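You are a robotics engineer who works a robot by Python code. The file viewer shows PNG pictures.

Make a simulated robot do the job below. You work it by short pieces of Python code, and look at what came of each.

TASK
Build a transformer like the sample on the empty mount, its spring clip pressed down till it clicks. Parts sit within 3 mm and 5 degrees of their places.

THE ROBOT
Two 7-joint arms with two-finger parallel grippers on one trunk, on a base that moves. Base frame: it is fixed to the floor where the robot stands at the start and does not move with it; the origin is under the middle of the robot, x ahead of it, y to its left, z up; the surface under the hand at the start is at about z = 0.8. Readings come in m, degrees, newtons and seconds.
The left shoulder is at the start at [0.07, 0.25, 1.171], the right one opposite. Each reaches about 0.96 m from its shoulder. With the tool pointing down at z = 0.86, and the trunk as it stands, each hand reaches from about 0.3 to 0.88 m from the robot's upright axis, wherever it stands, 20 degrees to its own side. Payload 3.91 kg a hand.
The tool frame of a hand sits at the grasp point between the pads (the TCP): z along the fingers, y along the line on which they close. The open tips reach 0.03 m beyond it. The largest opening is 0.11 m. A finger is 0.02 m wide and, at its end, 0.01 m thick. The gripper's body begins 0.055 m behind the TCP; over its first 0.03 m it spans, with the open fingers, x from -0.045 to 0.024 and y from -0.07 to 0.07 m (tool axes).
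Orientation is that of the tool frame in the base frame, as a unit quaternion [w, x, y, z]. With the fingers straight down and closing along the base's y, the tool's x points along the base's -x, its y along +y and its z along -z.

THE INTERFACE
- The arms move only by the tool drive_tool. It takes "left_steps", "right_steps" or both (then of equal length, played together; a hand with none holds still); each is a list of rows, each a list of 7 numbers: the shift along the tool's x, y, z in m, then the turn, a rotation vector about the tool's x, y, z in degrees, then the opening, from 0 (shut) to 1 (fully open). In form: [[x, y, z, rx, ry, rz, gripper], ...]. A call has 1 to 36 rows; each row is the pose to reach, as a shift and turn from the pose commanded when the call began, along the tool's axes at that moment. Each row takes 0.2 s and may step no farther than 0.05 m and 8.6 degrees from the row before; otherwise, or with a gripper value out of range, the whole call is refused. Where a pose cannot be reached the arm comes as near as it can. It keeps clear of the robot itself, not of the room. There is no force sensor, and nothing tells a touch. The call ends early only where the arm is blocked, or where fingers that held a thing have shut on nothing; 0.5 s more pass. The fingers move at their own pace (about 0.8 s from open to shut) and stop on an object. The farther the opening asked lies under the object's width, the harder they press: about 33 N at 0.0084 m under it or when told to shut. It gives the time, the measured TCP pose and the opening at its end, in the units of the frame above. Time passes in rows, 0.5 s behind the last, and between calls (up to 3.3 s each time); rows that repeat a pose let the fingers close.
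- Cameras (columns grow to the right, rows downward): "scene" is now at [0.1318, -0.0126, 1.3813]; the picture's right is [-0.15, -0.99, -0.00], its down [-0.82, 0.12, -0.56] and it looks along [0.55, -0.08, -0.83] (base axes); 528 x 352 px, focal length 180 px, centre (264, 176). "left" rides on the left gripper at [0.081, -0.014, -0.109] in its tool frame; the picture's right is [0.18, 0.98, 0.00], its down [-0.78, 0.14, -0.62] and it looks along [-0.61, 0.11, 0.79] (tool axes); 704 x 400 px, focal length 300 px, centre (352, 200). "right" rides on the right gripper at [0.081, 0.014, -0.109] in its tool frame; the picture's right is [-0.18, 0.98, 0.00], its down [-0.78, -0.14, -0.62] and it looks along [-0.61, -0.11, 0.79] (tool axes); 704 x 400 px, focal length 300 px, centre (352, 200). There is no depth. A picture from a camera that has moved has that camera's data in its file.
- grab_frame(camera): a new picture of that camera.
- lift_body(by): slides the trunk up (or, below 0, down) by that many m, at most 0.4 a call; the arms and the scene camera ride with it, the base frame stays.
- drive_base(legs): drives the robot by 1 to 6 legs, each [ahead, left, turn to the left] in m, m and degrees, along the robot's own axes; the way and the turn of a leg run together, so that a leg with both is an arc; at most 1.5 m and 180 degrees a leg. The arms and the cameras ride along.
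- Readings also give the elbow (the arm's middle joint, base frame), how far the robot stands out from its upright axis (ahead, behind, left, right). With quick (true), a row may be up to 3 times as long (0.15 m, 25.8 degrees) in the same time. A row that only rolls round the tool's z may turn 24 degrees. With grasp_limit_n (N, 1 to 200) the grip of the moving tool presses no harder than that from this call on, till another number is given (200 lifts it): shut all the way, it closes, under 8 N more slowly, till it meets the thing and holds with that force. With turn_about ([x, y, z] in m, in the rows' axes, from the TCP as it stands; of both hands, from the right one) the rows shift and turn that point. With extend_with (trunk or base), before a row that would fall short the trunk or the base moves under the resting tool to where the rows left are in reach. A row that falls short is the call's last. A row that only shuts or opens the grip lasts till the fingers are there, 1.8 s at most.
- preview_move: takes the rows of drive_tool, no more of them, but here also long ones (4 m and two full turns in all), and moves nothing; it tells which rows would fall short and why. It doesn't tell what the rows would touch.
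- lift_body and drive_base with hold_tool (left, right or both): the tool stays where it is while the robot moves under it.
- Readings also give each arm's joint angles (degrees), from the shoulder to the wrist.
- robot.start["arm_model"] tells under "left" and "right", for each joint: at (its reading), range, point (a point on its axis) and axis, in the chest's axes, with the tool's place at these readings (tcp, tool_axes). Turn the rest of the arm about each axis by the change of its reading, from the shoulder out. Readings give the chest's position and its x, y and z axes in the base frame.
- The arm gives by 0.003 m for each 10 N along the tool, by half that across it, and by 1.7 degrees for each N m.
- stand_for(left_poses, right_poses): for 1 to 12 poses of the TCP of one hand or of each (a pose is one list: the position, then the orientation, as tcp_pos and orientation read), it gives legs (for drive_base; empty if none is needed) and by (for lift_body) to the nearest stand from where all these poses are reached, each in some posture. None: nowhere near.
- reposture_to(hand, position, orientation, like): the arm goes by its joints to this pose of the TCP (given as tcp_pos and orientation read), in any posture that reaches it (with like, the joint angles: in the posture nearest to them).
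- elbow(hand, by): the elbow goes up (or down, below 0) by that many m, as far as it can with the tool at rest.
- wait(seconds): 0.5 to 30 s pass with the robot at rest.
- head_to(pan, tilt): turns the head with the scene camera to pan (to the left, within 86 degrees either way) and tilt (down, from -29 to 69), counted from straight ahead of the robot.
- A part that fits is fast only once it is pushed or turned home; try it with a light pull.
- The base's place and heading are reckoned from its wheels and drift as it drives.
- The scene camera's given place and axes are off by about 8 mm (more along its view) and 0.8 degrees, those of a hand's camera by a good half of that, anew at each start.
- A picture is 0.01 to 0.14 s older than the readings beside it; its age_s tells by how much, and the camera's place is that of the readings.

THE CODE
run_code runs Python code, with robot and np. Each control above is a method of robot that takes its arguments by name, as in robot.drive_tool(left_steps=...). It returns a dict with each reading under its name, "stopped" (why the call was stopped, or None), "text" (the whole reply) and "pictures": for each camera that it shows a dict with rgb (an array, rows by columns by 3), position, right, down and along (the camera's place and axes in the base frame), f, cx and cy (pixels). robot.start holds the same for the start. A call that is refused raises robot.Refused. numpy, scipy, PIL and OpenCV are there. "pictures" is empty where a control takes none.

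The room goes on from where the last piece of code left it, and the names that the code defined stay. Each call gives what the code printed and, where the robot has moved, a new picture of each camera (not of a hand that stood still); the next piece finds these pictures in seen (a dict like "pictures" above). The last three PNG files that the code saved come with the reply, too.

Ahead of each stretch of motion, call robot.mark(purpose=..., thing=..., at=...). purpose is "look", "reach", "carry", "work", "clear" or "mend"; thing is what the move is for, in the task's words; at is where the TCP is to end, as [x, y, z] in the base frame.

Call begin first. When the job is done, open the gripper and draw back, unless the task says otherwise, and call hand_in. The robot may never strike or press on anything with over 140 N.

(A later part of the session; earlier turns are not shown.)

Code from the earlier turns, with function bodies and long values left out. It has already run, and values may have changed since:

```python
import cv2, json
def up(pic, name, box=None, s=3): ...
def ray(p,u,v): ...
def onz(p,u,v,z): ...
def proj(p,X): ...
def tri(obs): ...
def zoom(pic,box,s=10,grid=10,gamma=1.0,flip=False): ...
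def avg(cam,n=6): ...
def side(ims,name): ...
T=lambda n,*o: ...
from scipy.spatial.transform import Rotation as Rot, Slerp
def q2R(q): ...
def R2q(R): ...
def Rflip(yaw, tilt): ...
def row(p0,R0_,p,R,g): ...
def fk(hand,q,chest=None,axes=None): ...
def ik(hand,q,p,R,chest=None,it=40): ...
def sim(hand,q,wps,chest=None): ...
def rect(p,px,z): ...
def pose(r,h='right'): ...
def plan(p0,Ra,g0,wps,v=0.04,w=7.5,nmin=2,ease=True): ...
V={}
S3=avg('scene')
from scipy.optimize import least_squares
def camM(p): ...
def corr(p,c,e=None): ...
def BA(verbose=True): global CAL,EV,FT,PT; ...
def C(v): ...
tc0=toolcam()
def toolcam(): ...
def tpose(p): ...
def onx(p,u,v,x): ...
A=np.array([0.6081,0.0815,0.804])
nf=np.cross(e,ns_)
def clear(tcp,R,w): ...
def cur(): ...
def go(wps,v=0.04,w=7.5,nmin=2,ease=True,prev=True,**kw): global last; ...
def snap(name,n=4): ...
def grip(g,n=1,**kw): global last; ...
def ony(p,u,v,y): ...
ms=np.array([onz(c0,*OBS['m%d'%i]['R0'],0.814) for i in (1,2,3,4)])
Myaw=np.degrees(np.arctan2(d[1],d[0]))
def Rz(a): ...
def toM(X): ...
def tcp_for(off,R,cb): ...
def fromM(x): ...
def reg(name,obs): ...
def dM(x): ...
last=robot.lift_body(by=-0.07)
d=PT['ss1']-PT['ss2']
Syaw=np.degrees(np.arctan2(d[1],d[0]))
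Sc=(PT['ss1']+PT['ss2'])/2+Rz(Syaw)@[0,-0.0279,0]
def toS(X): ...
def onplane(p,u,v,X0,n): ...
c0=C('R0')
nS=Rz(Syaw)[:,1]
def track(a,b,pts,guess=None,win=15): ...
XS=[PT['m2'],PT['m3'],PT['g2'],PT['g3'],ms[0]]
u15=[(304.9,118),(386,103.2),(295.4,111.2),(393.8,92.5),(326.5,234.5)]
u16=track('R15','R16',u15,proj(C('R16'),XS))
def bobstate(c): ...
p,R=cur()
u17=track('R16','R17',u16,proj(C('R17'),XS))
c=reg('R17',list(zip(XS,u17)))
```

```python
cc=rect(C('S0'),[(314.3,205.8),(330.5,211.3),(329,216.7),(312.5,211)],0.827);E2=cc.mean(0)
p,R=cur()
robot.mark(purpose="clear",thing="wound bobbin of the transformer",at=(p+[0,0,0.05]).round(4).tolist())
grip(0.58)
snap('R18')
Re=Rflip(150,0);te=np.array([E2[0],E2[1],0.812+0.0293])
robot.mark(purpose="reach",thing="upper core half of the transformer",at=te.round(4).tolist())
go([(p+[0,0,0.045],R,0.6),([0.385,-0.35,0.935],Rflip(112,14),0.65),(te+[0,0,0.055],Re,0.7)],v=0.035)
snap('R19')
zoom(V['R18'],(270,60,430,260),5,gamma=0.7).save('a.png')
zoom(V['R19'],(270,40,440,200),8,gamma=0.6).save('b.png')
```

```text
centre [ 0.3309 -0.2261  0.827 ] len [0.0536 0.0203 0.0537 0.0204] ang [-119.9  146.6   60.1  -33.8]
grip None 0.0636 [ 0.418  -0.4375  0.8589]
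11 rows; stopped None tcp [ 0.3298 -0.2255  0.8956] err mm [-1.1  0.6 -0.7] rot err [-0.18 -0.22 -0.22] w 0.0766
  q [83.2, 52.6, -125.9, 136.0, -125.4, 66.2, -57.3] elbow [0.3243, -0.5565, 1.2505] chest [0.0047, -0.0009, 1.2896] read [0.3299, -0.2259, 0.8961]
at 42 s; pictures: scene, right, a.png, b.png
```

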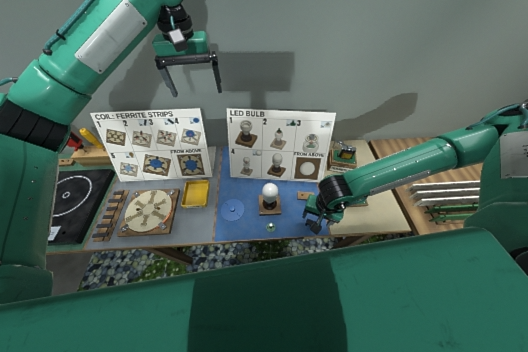

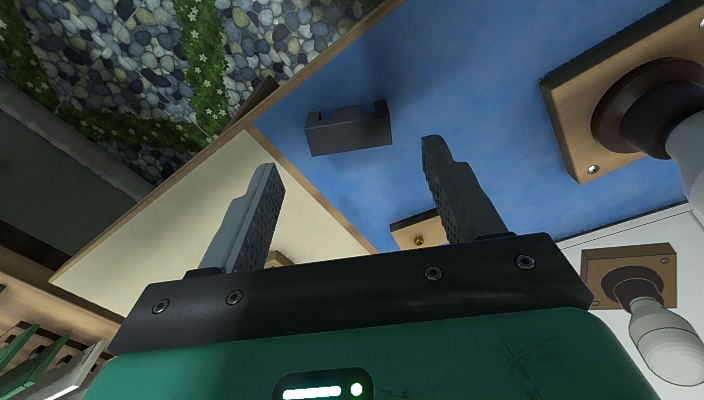

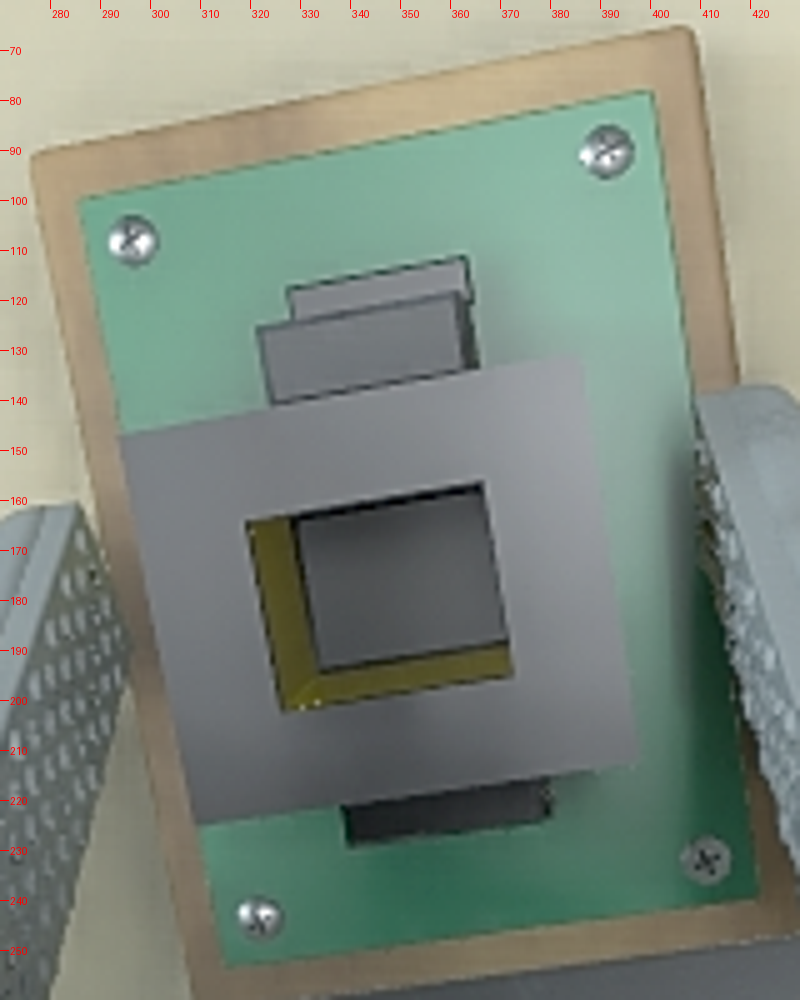

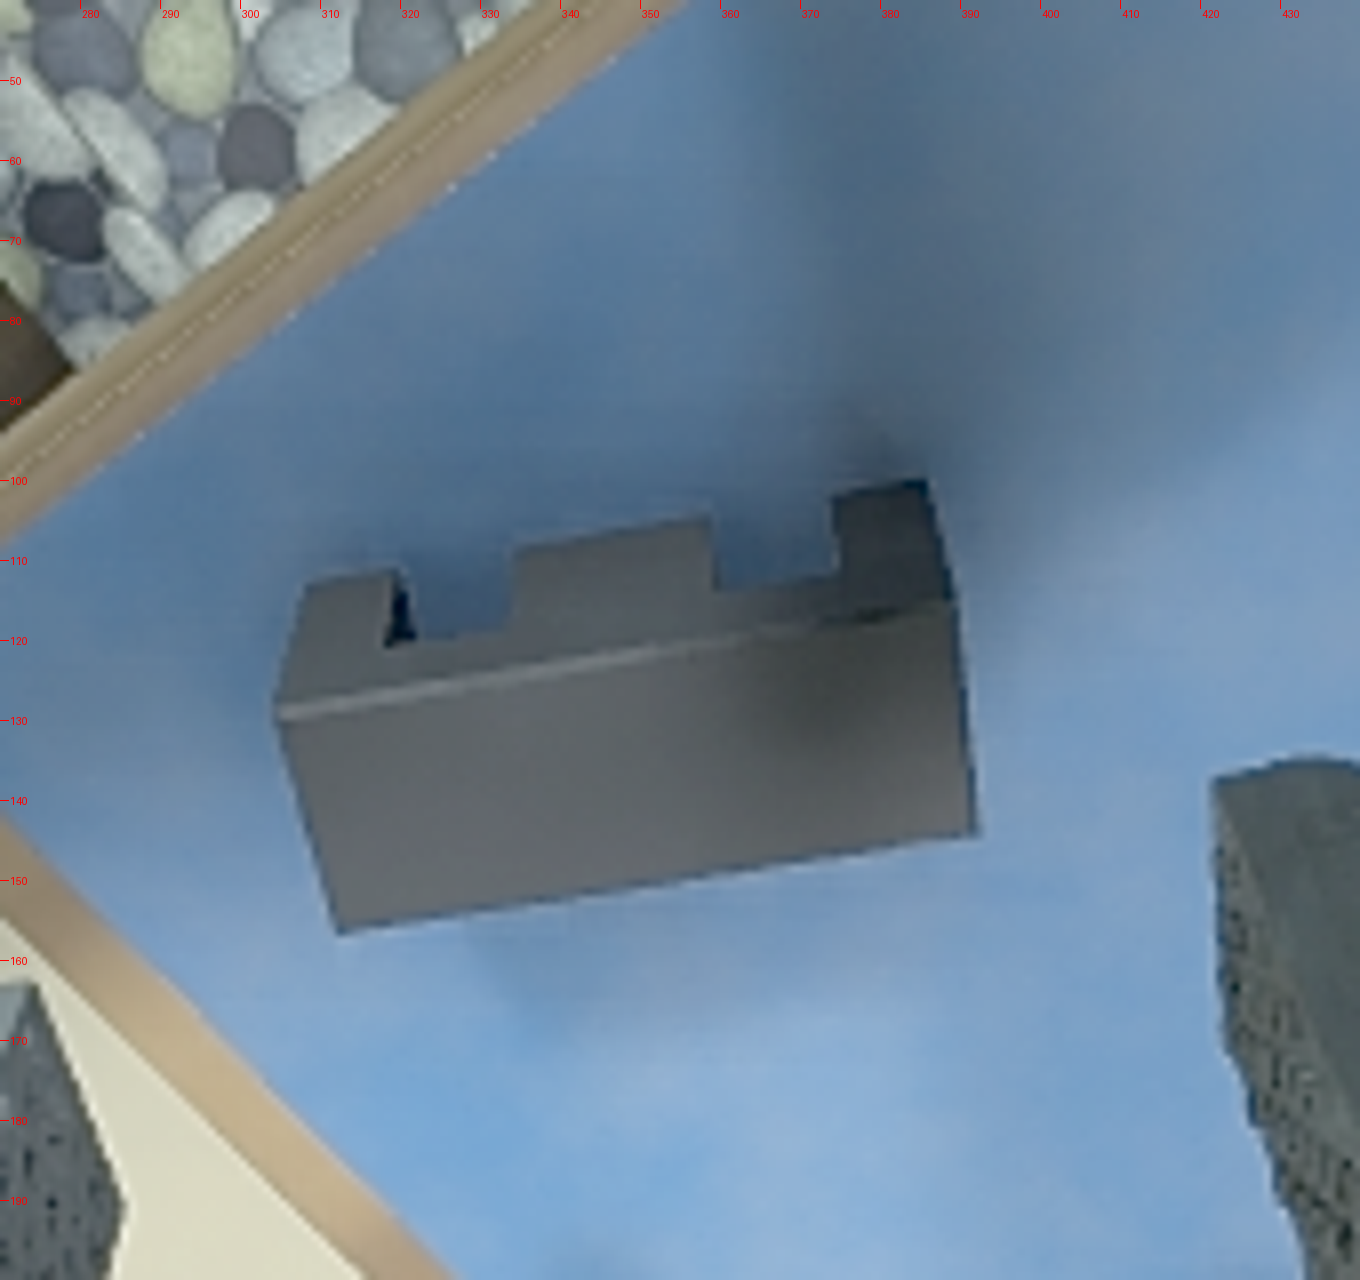

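```python
c=C('R19')
for z in (0.824,0.827): cc=rect(c,[(304.3,129),(389.5,114.5),(392.4,144.4),(312,157)],z)
print(onz(c,308.3,112.6,0.8),onz(c,386,99.5,0.8),cc[:2])
print(proj(c,PT['bscr']),proj(c,PT['scr1']),proj(c,PT['bcor']))
c=reg('R18',list(zip(XS+[ms[3]],[(296.7,108),(391.3,90.3),(286,100),(400.5,77.7),(322,243.3),(411.2,231.9)])))
a=toM([onz(c,*uv,0.8134+0.0455) for uv in [(319,164),(366.6,156),(372.7,195),(326.2,202.5)]]);print(a.round(1).tolist(),a.mean(0))
a=toM([onz(c,*uv,0.8134+0.0455) for uv in [(293.5,147.3),(386,130.3),(398,212.5),(309,225)]]);print(a.round(1).tolist(),a.mean(0))
print(toM([onz(c,*uv,0.8134+0.0275) for uv in [(321,125.3),(362,118)]]))
```

```text
centre [ 0.333  -0.2286  0.824 ] len [0.0544 0.0208 0.0546 0.0206] ang [  59.2  -31.2 -120.9  148.1]
centre [ 0.3319 -0.2276  0.827 ] len [0.0535 0.0205 0.0537 0.0203] ang [  59.2  -31.2 -120.9  148.1]
[ 0.3094 -0.2458  0.8   ] [ 0.3375 -0.1993  0.8   ] [[ 0.3095 -0.2452  0.827 ]
 [ 0.3369 -0.1993  0.827 ]]
[594.4766 167.378 ] [455.105  229.7883] [581.8798 184.7264]
reg [ 1.54 -0.03  1.87  0.09 -0.44 -0.49] [ 0.1 -0.1  0.2  0.  -0.2 -0.3  0.4 -0.1  0.3  0.6 -0.6 -0. ]
[[8.8, 11.7, 45.5], [8.8, -10.1, 45.5], [-8.9, -10.1, 45.5], [-9.2, 11.6, 45.5]] [-0.1268  0.7668 45.5   ]
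[[18.0, 21.8, 45.5], [18.4, -20.2, 45.5], [-18.6, -20.3, 45.5], [-18.6, 21.6, 45.5]] [-0.1945  0.7549 45.5   ]
[[ 27.1342  10.7922  27.5   ]
 [ 27.1178 -10.0297  27.5   ]]
at 42 s; pictures: none, as the robot has not moved
```

```python
Re=Rflip(149.1,0);te=np.array([0.3328,-0.2284,0.8385])
robot.mark(purpose="reach",thing="upper core half of the transformer",at=te.round(4).tolist())
go([(te+[0,0,0.022],Re,0.66),(te,Re,0.62)],v=0.018)
snap('R20')
if last['stopped'] is None and np.linalg.norm(cur()[0]-te)<0.0035:
    grip(0.0)
    snap('R21')
    zoom(V['R21'],(270,110,430,220),9,gamma=0.6).save('a.png')
```

```text
4 rows; stopped None tcp [ 0.3337 -0.2266  0.838 ] err mm [ 0.9  1.8 -0.5] rot err [-0.14  0.38  0.26] w 0.0677
  q [76.4, 50.2, -126.7, 128.8, -130.3, 62.0, -57.3] elbow [0.3275, -0.5458, 1.2153] chest [0.0047, -0.0009, 1.2896] read [0.3348, -0.2272, 0.8379]
grip None 0.0546 [ 0.3344 -0.2264  0.8383]
at 45 s; pictures: scene, right, a.png
```

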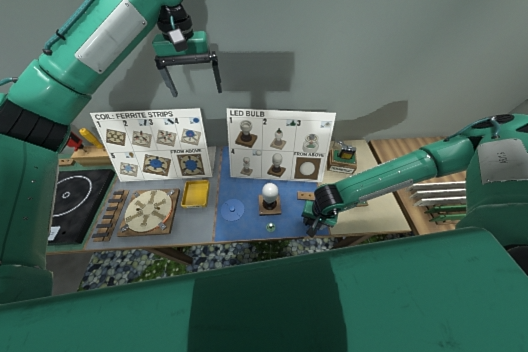

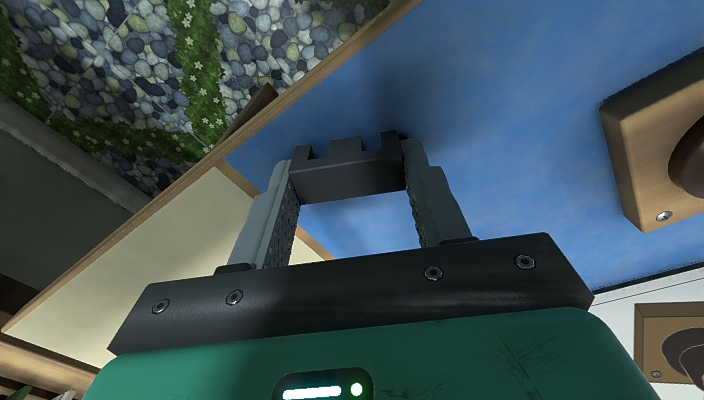

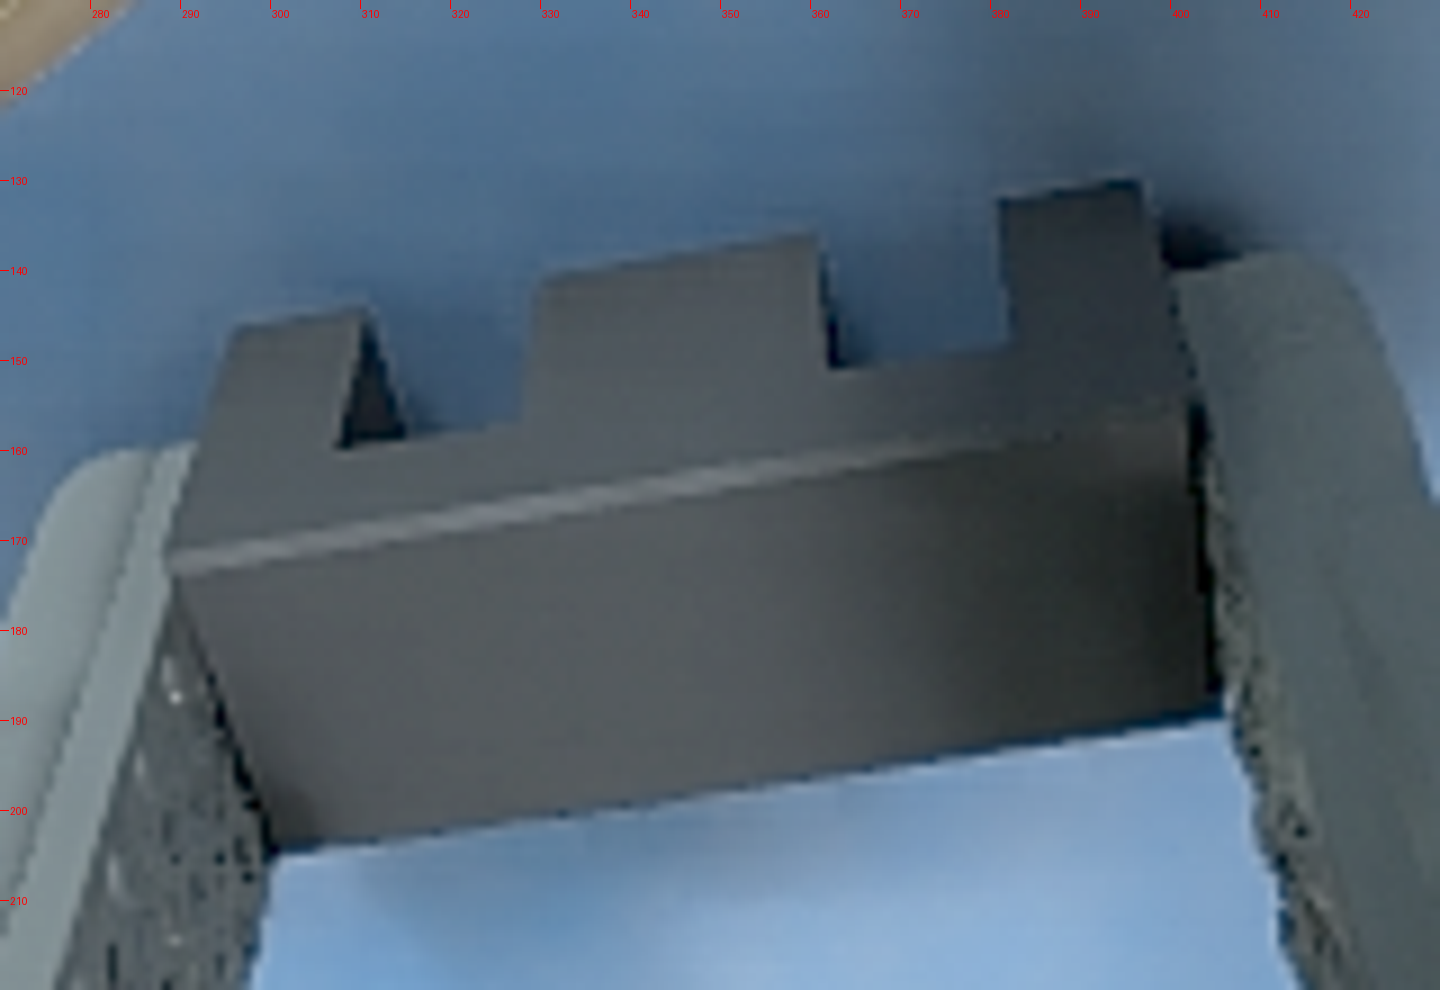

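```python
t=corr(tc0,CAL['R']);p21,R21=tpose(V['R21'])
Rob=R21.T@Rflip(np.degrees(np.arctan2(R21[1,0],R21[0,0])),0)
E2pts=[((10.5,-27.5,0.8),(288.3,171.3)),((10.5,-18.8,8.6),(307.3,160)),((10.5,-8.5,8.6),(328,156.6)),((10.5,8.5,8.6),(362,151.3)),((10.5,18.8,8.6),(382.3,148.2)),((10.5,-27.5,26.7),(295.3,146.5)),((10.5,27.5,26.7),(397,129.6)),((10.5,-8.5,26.7),(329.8,140.8)),((10.5,8.5,26.7),(360.6,135.7)),((-10.5,-27.5,0.8),(299,205.4)),((-10.5,27.5,0.8),(405.9,189.5))]
def res(x): return np.concatenate([proj(t,(x[:3]+Rob@Rz(x[3])@np.array(a))/1000)-uv for a,uv in E2pts])
s=least_squares(res,[0,0,14,0]);print(s.x,s.fun.round(1),np.degrees(Rot.from_matrix(Rob).as_rotvec()))
eb=(s.x[:3]+Rob@[0,0,27.5])/1000;Rob=Rob@Rz(s.x[3])
Rm=Rflip(Myaw+90,0)@Rob.T
tP=tcp_for([-0.1,0.6,27.5],Rm,eb)
robot.mark(purpose="carry",thing="upper core half of the transformer",at=tP.round(4).tolist())
go([(p21+[0,0,0.03],R21,0),([0.365,-0.30,0.925],Rflip(158,0),0),(tP+[-0.004,0.01,0.05],Rm,0),(tP+[0,0,0.026],Rm,0)],v=0.032)
snap('R22')
zoom(V['R22'],(250,80,450,240),7.5,gamma=0.65).save('a.png')
```

```text
[ 0.3664 -0.3662 13.8061  0.4806] [-0.6 -0.  -0.1  0.2 -0.5  0.4 -0.4  0.4  0.4  0.1  0.5 -0.5 -0.6 -0.1
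 -0.1 -0.4  0.2 -0.4  1.  -0.3  0.2  0.5] [-0.2691 -0.3864  0.0009]
10 rows; stopped None tcp [ 0.4213 -0.4297  0.9105] err mm [ 0.4 -1.5  2.3] rot err [ 0.22 -0.05  0.1 ] w 0.0546
  q [90.3, 78.0, -122.2, 117.4, -105.9, 62.2, -132.0] elbow [0.1678, -0.6396, 1.2826] chest [0.0049, -0.0026, 1.2909] read [0.4206, -0.4298, 0.9106]
at 48 s; pictures: scene, right, a.png
```

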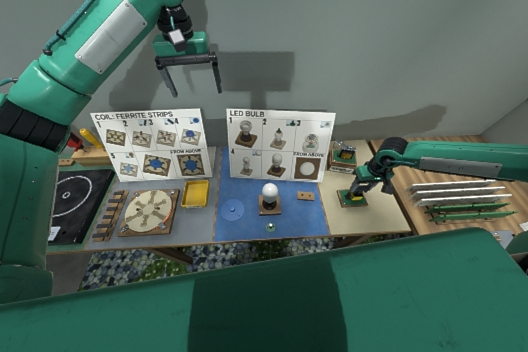

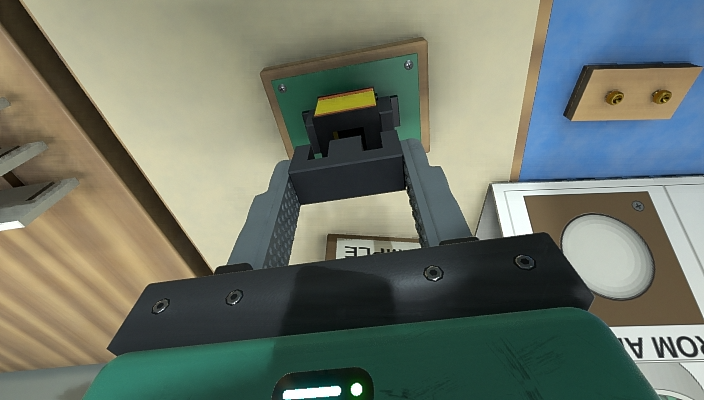

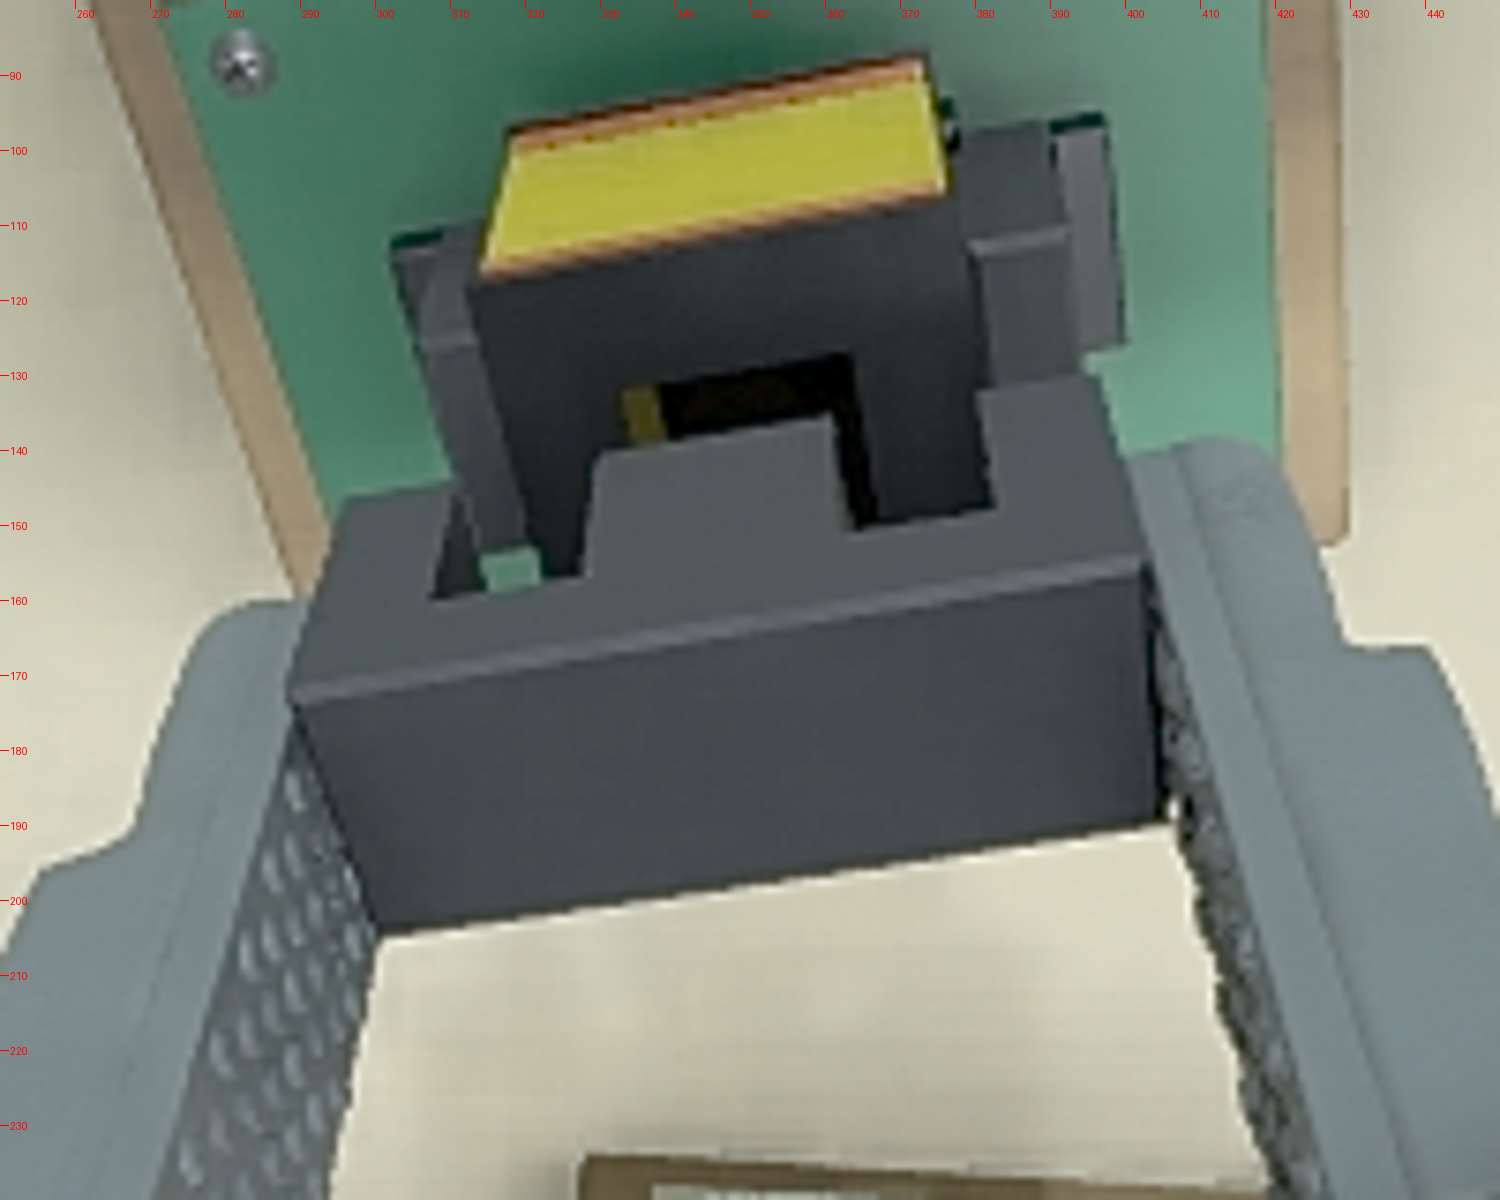

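```python
XM=[ms[0],PT['m2'],fromM([-27.5,10.9,26.7]),fromM([27.4,10.9,26.7]),fromM([-9.15,11.7,45.5]),fromM([8.85,11.7,45.5]),fromM([-33,10.5,0]),fromM([33,10.5,0]),fromM([33,-10.6,5])]
u22=[(282.3,87.8),(408.3,65),(305.3,124.8),(392.3,109.8),(332.6,132),(363.7,126.7),(301.8,111.5),(397.2,94.7),(400,125.6)]
c=reg('R22',list(zip(XM,u22)))
def held(c,pt,Ro):
    Rt=camM(c)@camM(t).T;pt0=c['position']-Rt@t['position']
    Rw=Rt@Ro
    print('held at',toM(pt0+Rt@pt).round(2),'rot',np.degrees(Rot.from_matrix(Rz(Myaw).T@Rw@Rflip(Myaw+90,0).T@Rz(Myaw)).as_rotvec()).round(2))
held(c,eb,Rob)
```

```text
reg [-1.28  0.11 -0.13  0.5   0.03  0.22] [-0.2  0.9  0.4 -0.  -0.1 -0.   0.5 -0.  -0.5 -0.3 -0.3 -0.2  0.6 -0.6
 -0.4 -0.4  0.1  0.7]
held at [-1.35  1.37 55.67] rot [-0.03 -0.26  0.11]
at 48 s; pictures: none, as the robot has not moved
```

```python
p,R=cur()
go([(p+dM([1.2,-0.65,-8.5]),R,0)],v=0.005,nmin=2,ease=False)
snap('R23')
zoom(V['R23'],(270,50,430,190),9,gamma=0.6).save('a.png')
u23=track('R22','R23',u22,proj(C('R23'),XM),win=9);print(u23)
c=reg('R23',list(zip(XM,u23)));held(c,eb,Rob)
```

```text
2 rows; stopped None tcp [ 0.4213 -0.4278  0.9003] err mm [-0.8  0.7 -1.7] rot err [ 0.02  0.01 -0.01] w 0.0546
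  q [89.2, 77.2, -122.4, 116.8, -106.4, 61.0, -131.5] elbow [0.1756, -0.6367, 1.2783] chest [0.0048, -0.0026, 1.2909] read [0.4216, -0.4278, 0.9015]
[[277.5833  92.0614]
 [407.6525  68.6499]
 [301.5496 130.2755]
 [391.2359 114.9559]
 [328.0468 139.5789]
 [337.7354 133.2765]
 [297.7786 116.274 ]
 [396.2751  98.9825]
 [399.6092 131.002 ]]
reg [ -0.39   3.93   2.45 -11.53   2.01  -1.31] [-2.3  0.9 -2.3  0.3 -3.4  0.2 -3.1  0.5 -3.3 -1.2 19.2 -0.1 -1.3 -0.7
 -3.  -0.1 -2.7  0.6]
held at [ 2.43  1.17 48.15] rot [0.04 0.42 0.01]
at 48 s; pictures: scene, right, a.png
```

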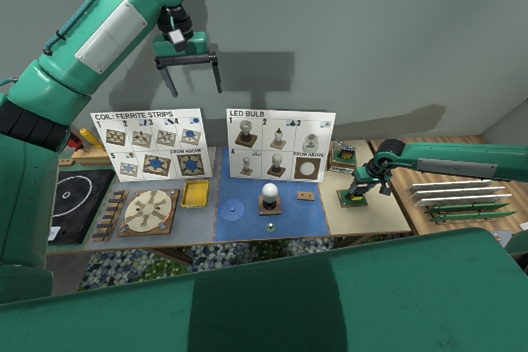

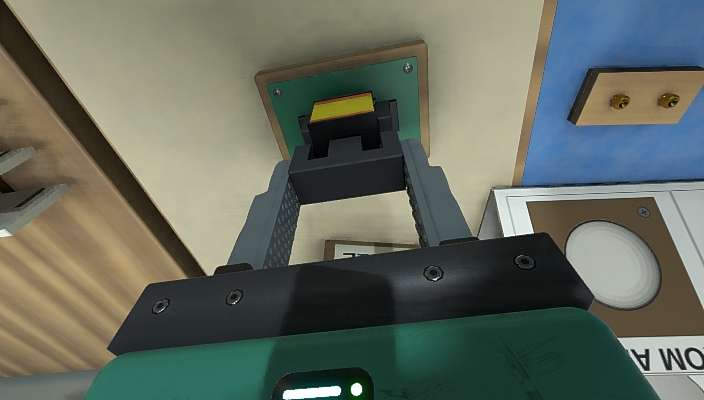

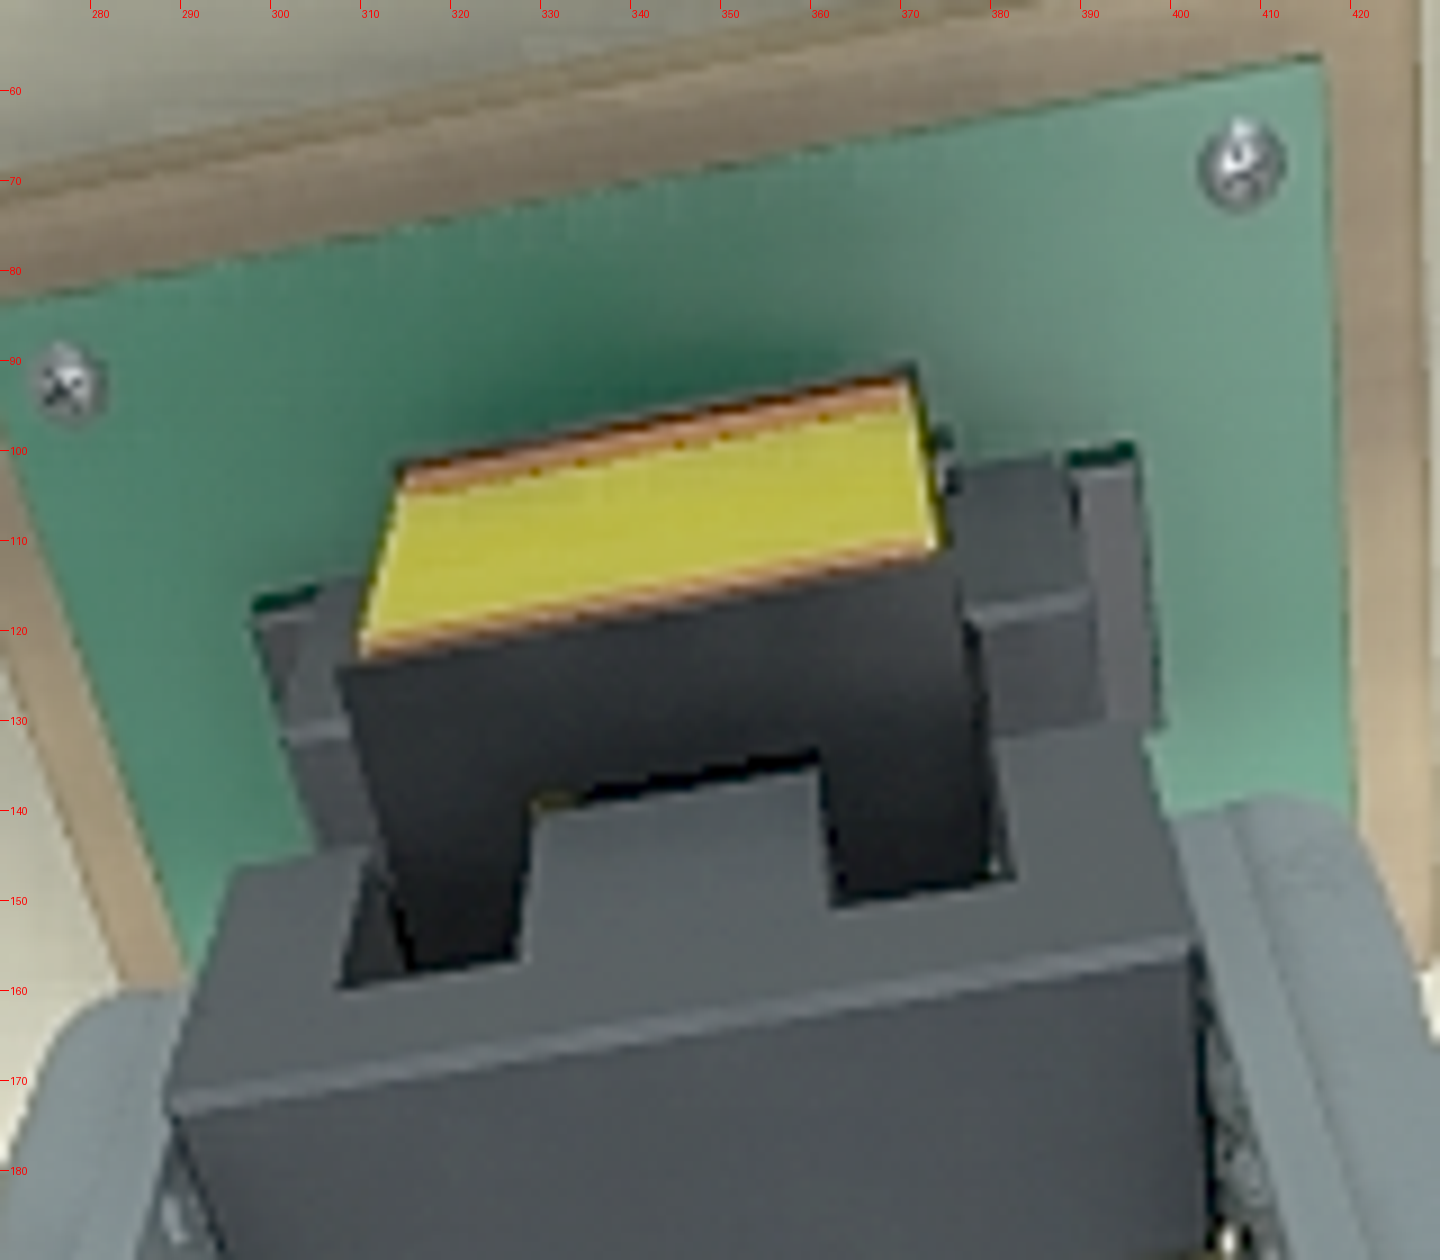

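```python
u23[4]=(328.7,138.4);u23[5]=(361.3,132.9)
c=reg('R23',list(zip(XM,u23)))
def held(c,pt,Ro):
    Rt=camM(c)@camM(t).T;pt0=c['position']-Rt@t['position']
    Rw=Rt@Ro;x=toM(pt0+Rt@pt)
    print('held at',x.round(2),'rot',np.degrees(Rot.from_matrix(Rz(Myaw).T@Rw@Rflip(Myaw+90,0).T@Rz(Myaw)).as_rotvec()).round(2));return x
x=held(c,eb,Rob)
dx,dy=-0.15-x[0],0.65-x[1]
if max(abs(dx),abs(dy))<0.9:
    p,R=cur()
    go([(p+dM([dx,dy,-2.5]),R,0),(p+dM([dx,dy,27.5-x[2]-0.8]),R,0)],v=0.004,nmin=5)
    snap('R24')
    zoom(V['R24'],(255,55,430,215),8,gamma=0.6).save('a.png')
    k=[0,1,6,7];X=[XM[i] for i in k]
    u24=track('R23','R24',u23[k],proj(C('R24'),X),win=11);c=reg('R24',list(zip(X,u24)));held(c,eb,Rob)
```

```text
reg [-0.75 -0.22  1.6   0.28  0.11  0.22] [-0.3  0.8  0.6 -0.2 -0.6  0.2  0.5  0.1 -0.2 -0.1 -0.3  0.   0.7 -0.7
 -0.3 -0.5 -0.1  0.4]
held at [ 0.17  1.01 47.17] rot [-0.01 -0.26  0.1 ]
6 rows; stopped None tcp [ 0.4224 -0.4281  0.8814] err mm [0.8 0.1 1.6] rot err [-0.13 -0.01 -0.07] w 0.0546
  q [86.9, 75.6, -122.8, 115.0, -107.7, 58.5, -130.7] elbow [0.187, -0.6307, 1.2753] chest [0.0048, -0.0025, 1.2909] read [0.4233, -0.4281, 0.881]
reg [-0.92  0.08  0.31 -0.16  0.56  0.5 ] [-0.7  1.   0.7  0.   0.6 -0.8 -0.6 -0.4]
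held at [ 0.15  0.14 27.01] rot [-0.   -0.1   0.05]
at 50 s; pictures: scene, right, a.png
```

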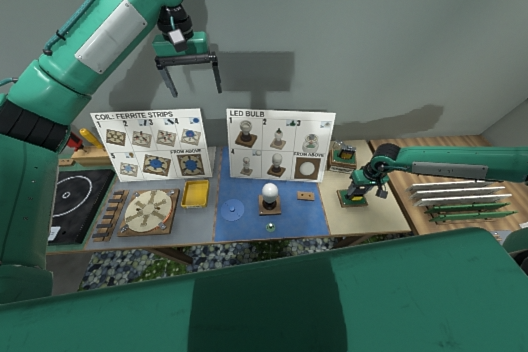

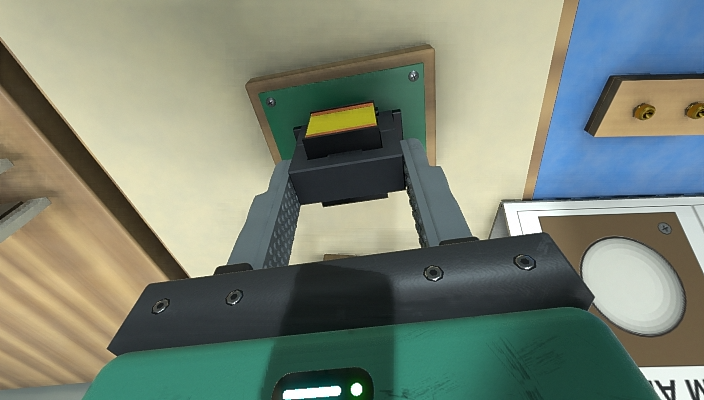

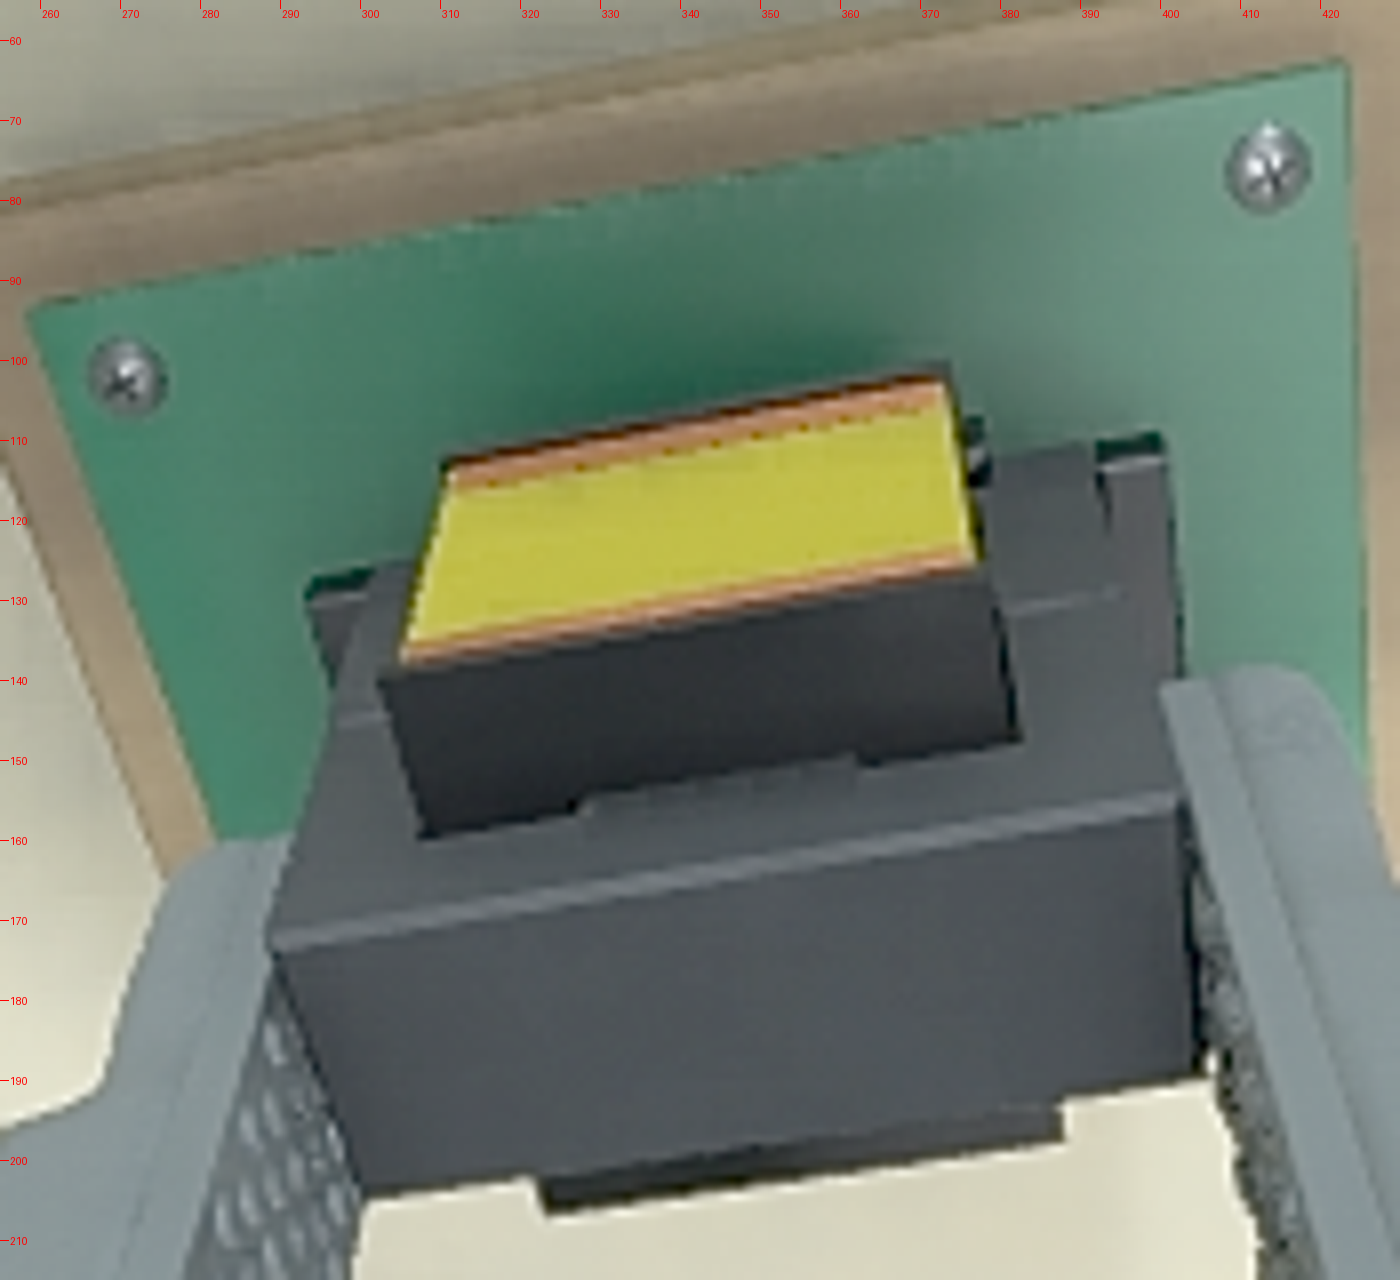

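```python
V['S4']=avg('scene',8);V['S3']=S3
side([zoom(V['S4'],(315,105,375,180),12,gamma=0.9),zoom(V['S2'],(310,120,370,195),12,gamma=0.9)],'a.png')
c0=C('R0')
for z in (0.855,0.86,0.865):
    print('knob',z);rect(c0,[(290,254.8),(299.7,258.8),(295.3,263.5),(286.3,258.3)],z)
for z in (0.845,0.85,0.855): print('plate',onz(c0,312.5,258.7,z),onz(c0,294.5,250,z))
print('leg foot',onz(c0,314.7,236.7,0.8))
print('table back',onz(c0,281,258.5,0.8),onz(c0,240,262,0.8),onz(c0,340,254.5,0.8))
print('wall?',onz(c0,240,271.5,0.8))
print('card foot',onz(c0,365,119.5,0.803),onz(c0,357.5,227.5,0.8))
print(tri([(C('S0'),348,81.7),(C('S1'),331,126.7)]), onplane(C('S0'),348,81.7,A,nf))
print('sample',Sc,Syaw)
zoom(V['R0'],(220,130,400,290),7,gamma=0.9).save('b.png')
```

```text
knob 0.855
centre [ 0.6983 -0.4722  0.855 ] len [0.0167 0.0137 0.0175 0.0105] ang [  45.9  -47.  -145.   129.2]
knob 0.86
centre [ 0.6929 -0.4697  0.86  ] len [0.0164 0.0135 0.0173 0.0103] ang [  45.9  -47.  -145.   129.2]
knob 0.865
centre [ 0.6876 -0.4672  0.865 ] len [0.0161 0.0133 0.017  0.0101] ang [  45.9  -47.  -145.   129.2]
plate [ 0.7145 -0.4461  0.845 ] [ 0.6896 -0.4683  0.845 ]
plate [ 0.709  -0.4441  0.85  ] [ 0.6845 -0.466   0.85  ]
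plate [ 0.7036 -0.4421  0.855 ] [ 0.6795 -0.4636  0.855 ]
leg foot [ 0.7098 -0.4456  0.8   ]
table back [ 0.7521 -0.5204  0.8   ] [ 0.7471 -0.5978  0.8   ] [ 0.7618 -0.4124  0.8   ]
wall? [ 0.7727 -0.6089  0.8   ]
card foot [ 0.5168 -0.3275  0.803 ] [ 0.7023 -0.3699  0.8   ]
(array([ 0.677 , -0.3723,  1.0556]), [array([0.1, 0. ]), array([-0., -0.])]) [ 0.6661 -0.3649  1.0622]
sample [ 0.6004 -0.4444  0.8626] 69.77067112250465
at 50 s; pictures: a.png, b.png
```

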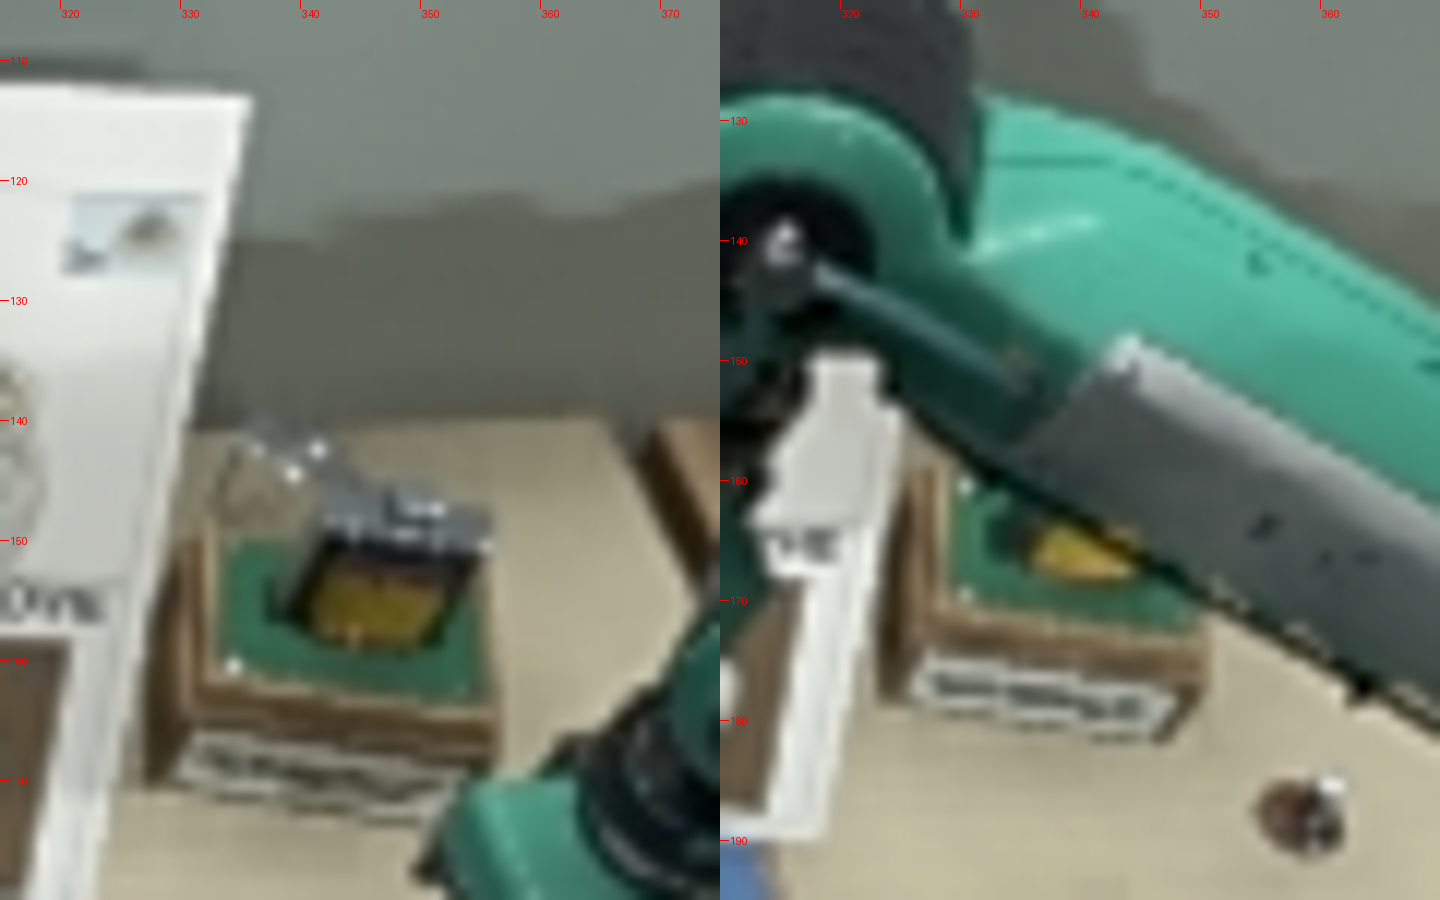

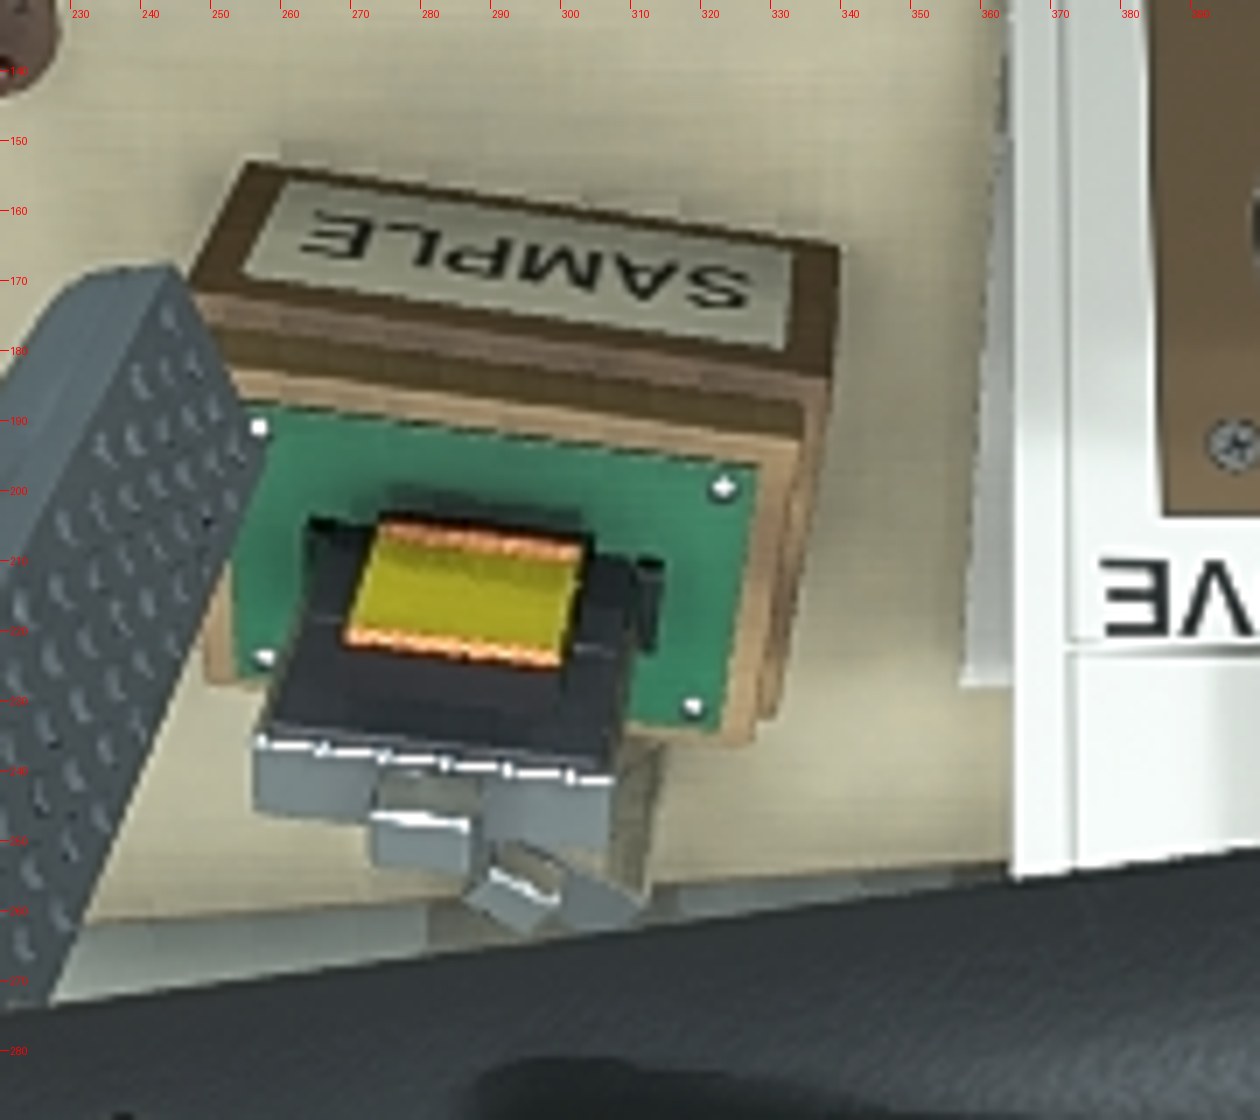

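```python
p,R=cur()
Rc=Rflip(138,0);tcl=np.array([0.693,-0.470,0.881])
print(robot.preview_move(right_steps=[row(p,R,a,b,0.4) for a,b in [(p+[0,0,0.1],R),(tcl+[0,0,0.1],Rc),(tcl,Rflip(132,0))]])['text'])
robot.mark(purpose="clear",thing="upper core half of the transformer",at=(p+[0,0,0.035]).round(4).tolist())
grip(0.64)
snap('R25')
robot.mark(purpose="reach",thing="spring clip",at=tcl.round(4).tolist())
go([(p+[0,0,0.035],R,0.64),([0.52,-0.475,0.995],Rflip(162,0),0.5),([0.64,-0.482,1.0],Rflip(145,0),0.38),(tcl+[0,-0.004,0.07],Rc,0.33)],v=0.038)
snap('R26')
zoom(V['R26'],(260,30,450,200),7,gamma=0.8).save('a.png')
```

```text
every row is in reach
grip None 0.0704 [ 0.4215 -0.4292  0.8823]
10 rows; stopped None tcp [ 0.6916 -0.4714  0.9515] err mm [-1.4  2.6  0.5] rot err [ 0.28 -0.3   0.2 ] w 0.0363
  q [88.8, 48.9, -112.3, 65.0, -80.5, 68.1, -123.8] elbow [0.3461, -0.5406, 1.2737] chest [0.0042, -0.001, 1.29] read [0.6916, -0.4728, 0.9507]
at 53 s; pictures: scene, right, a.png
```

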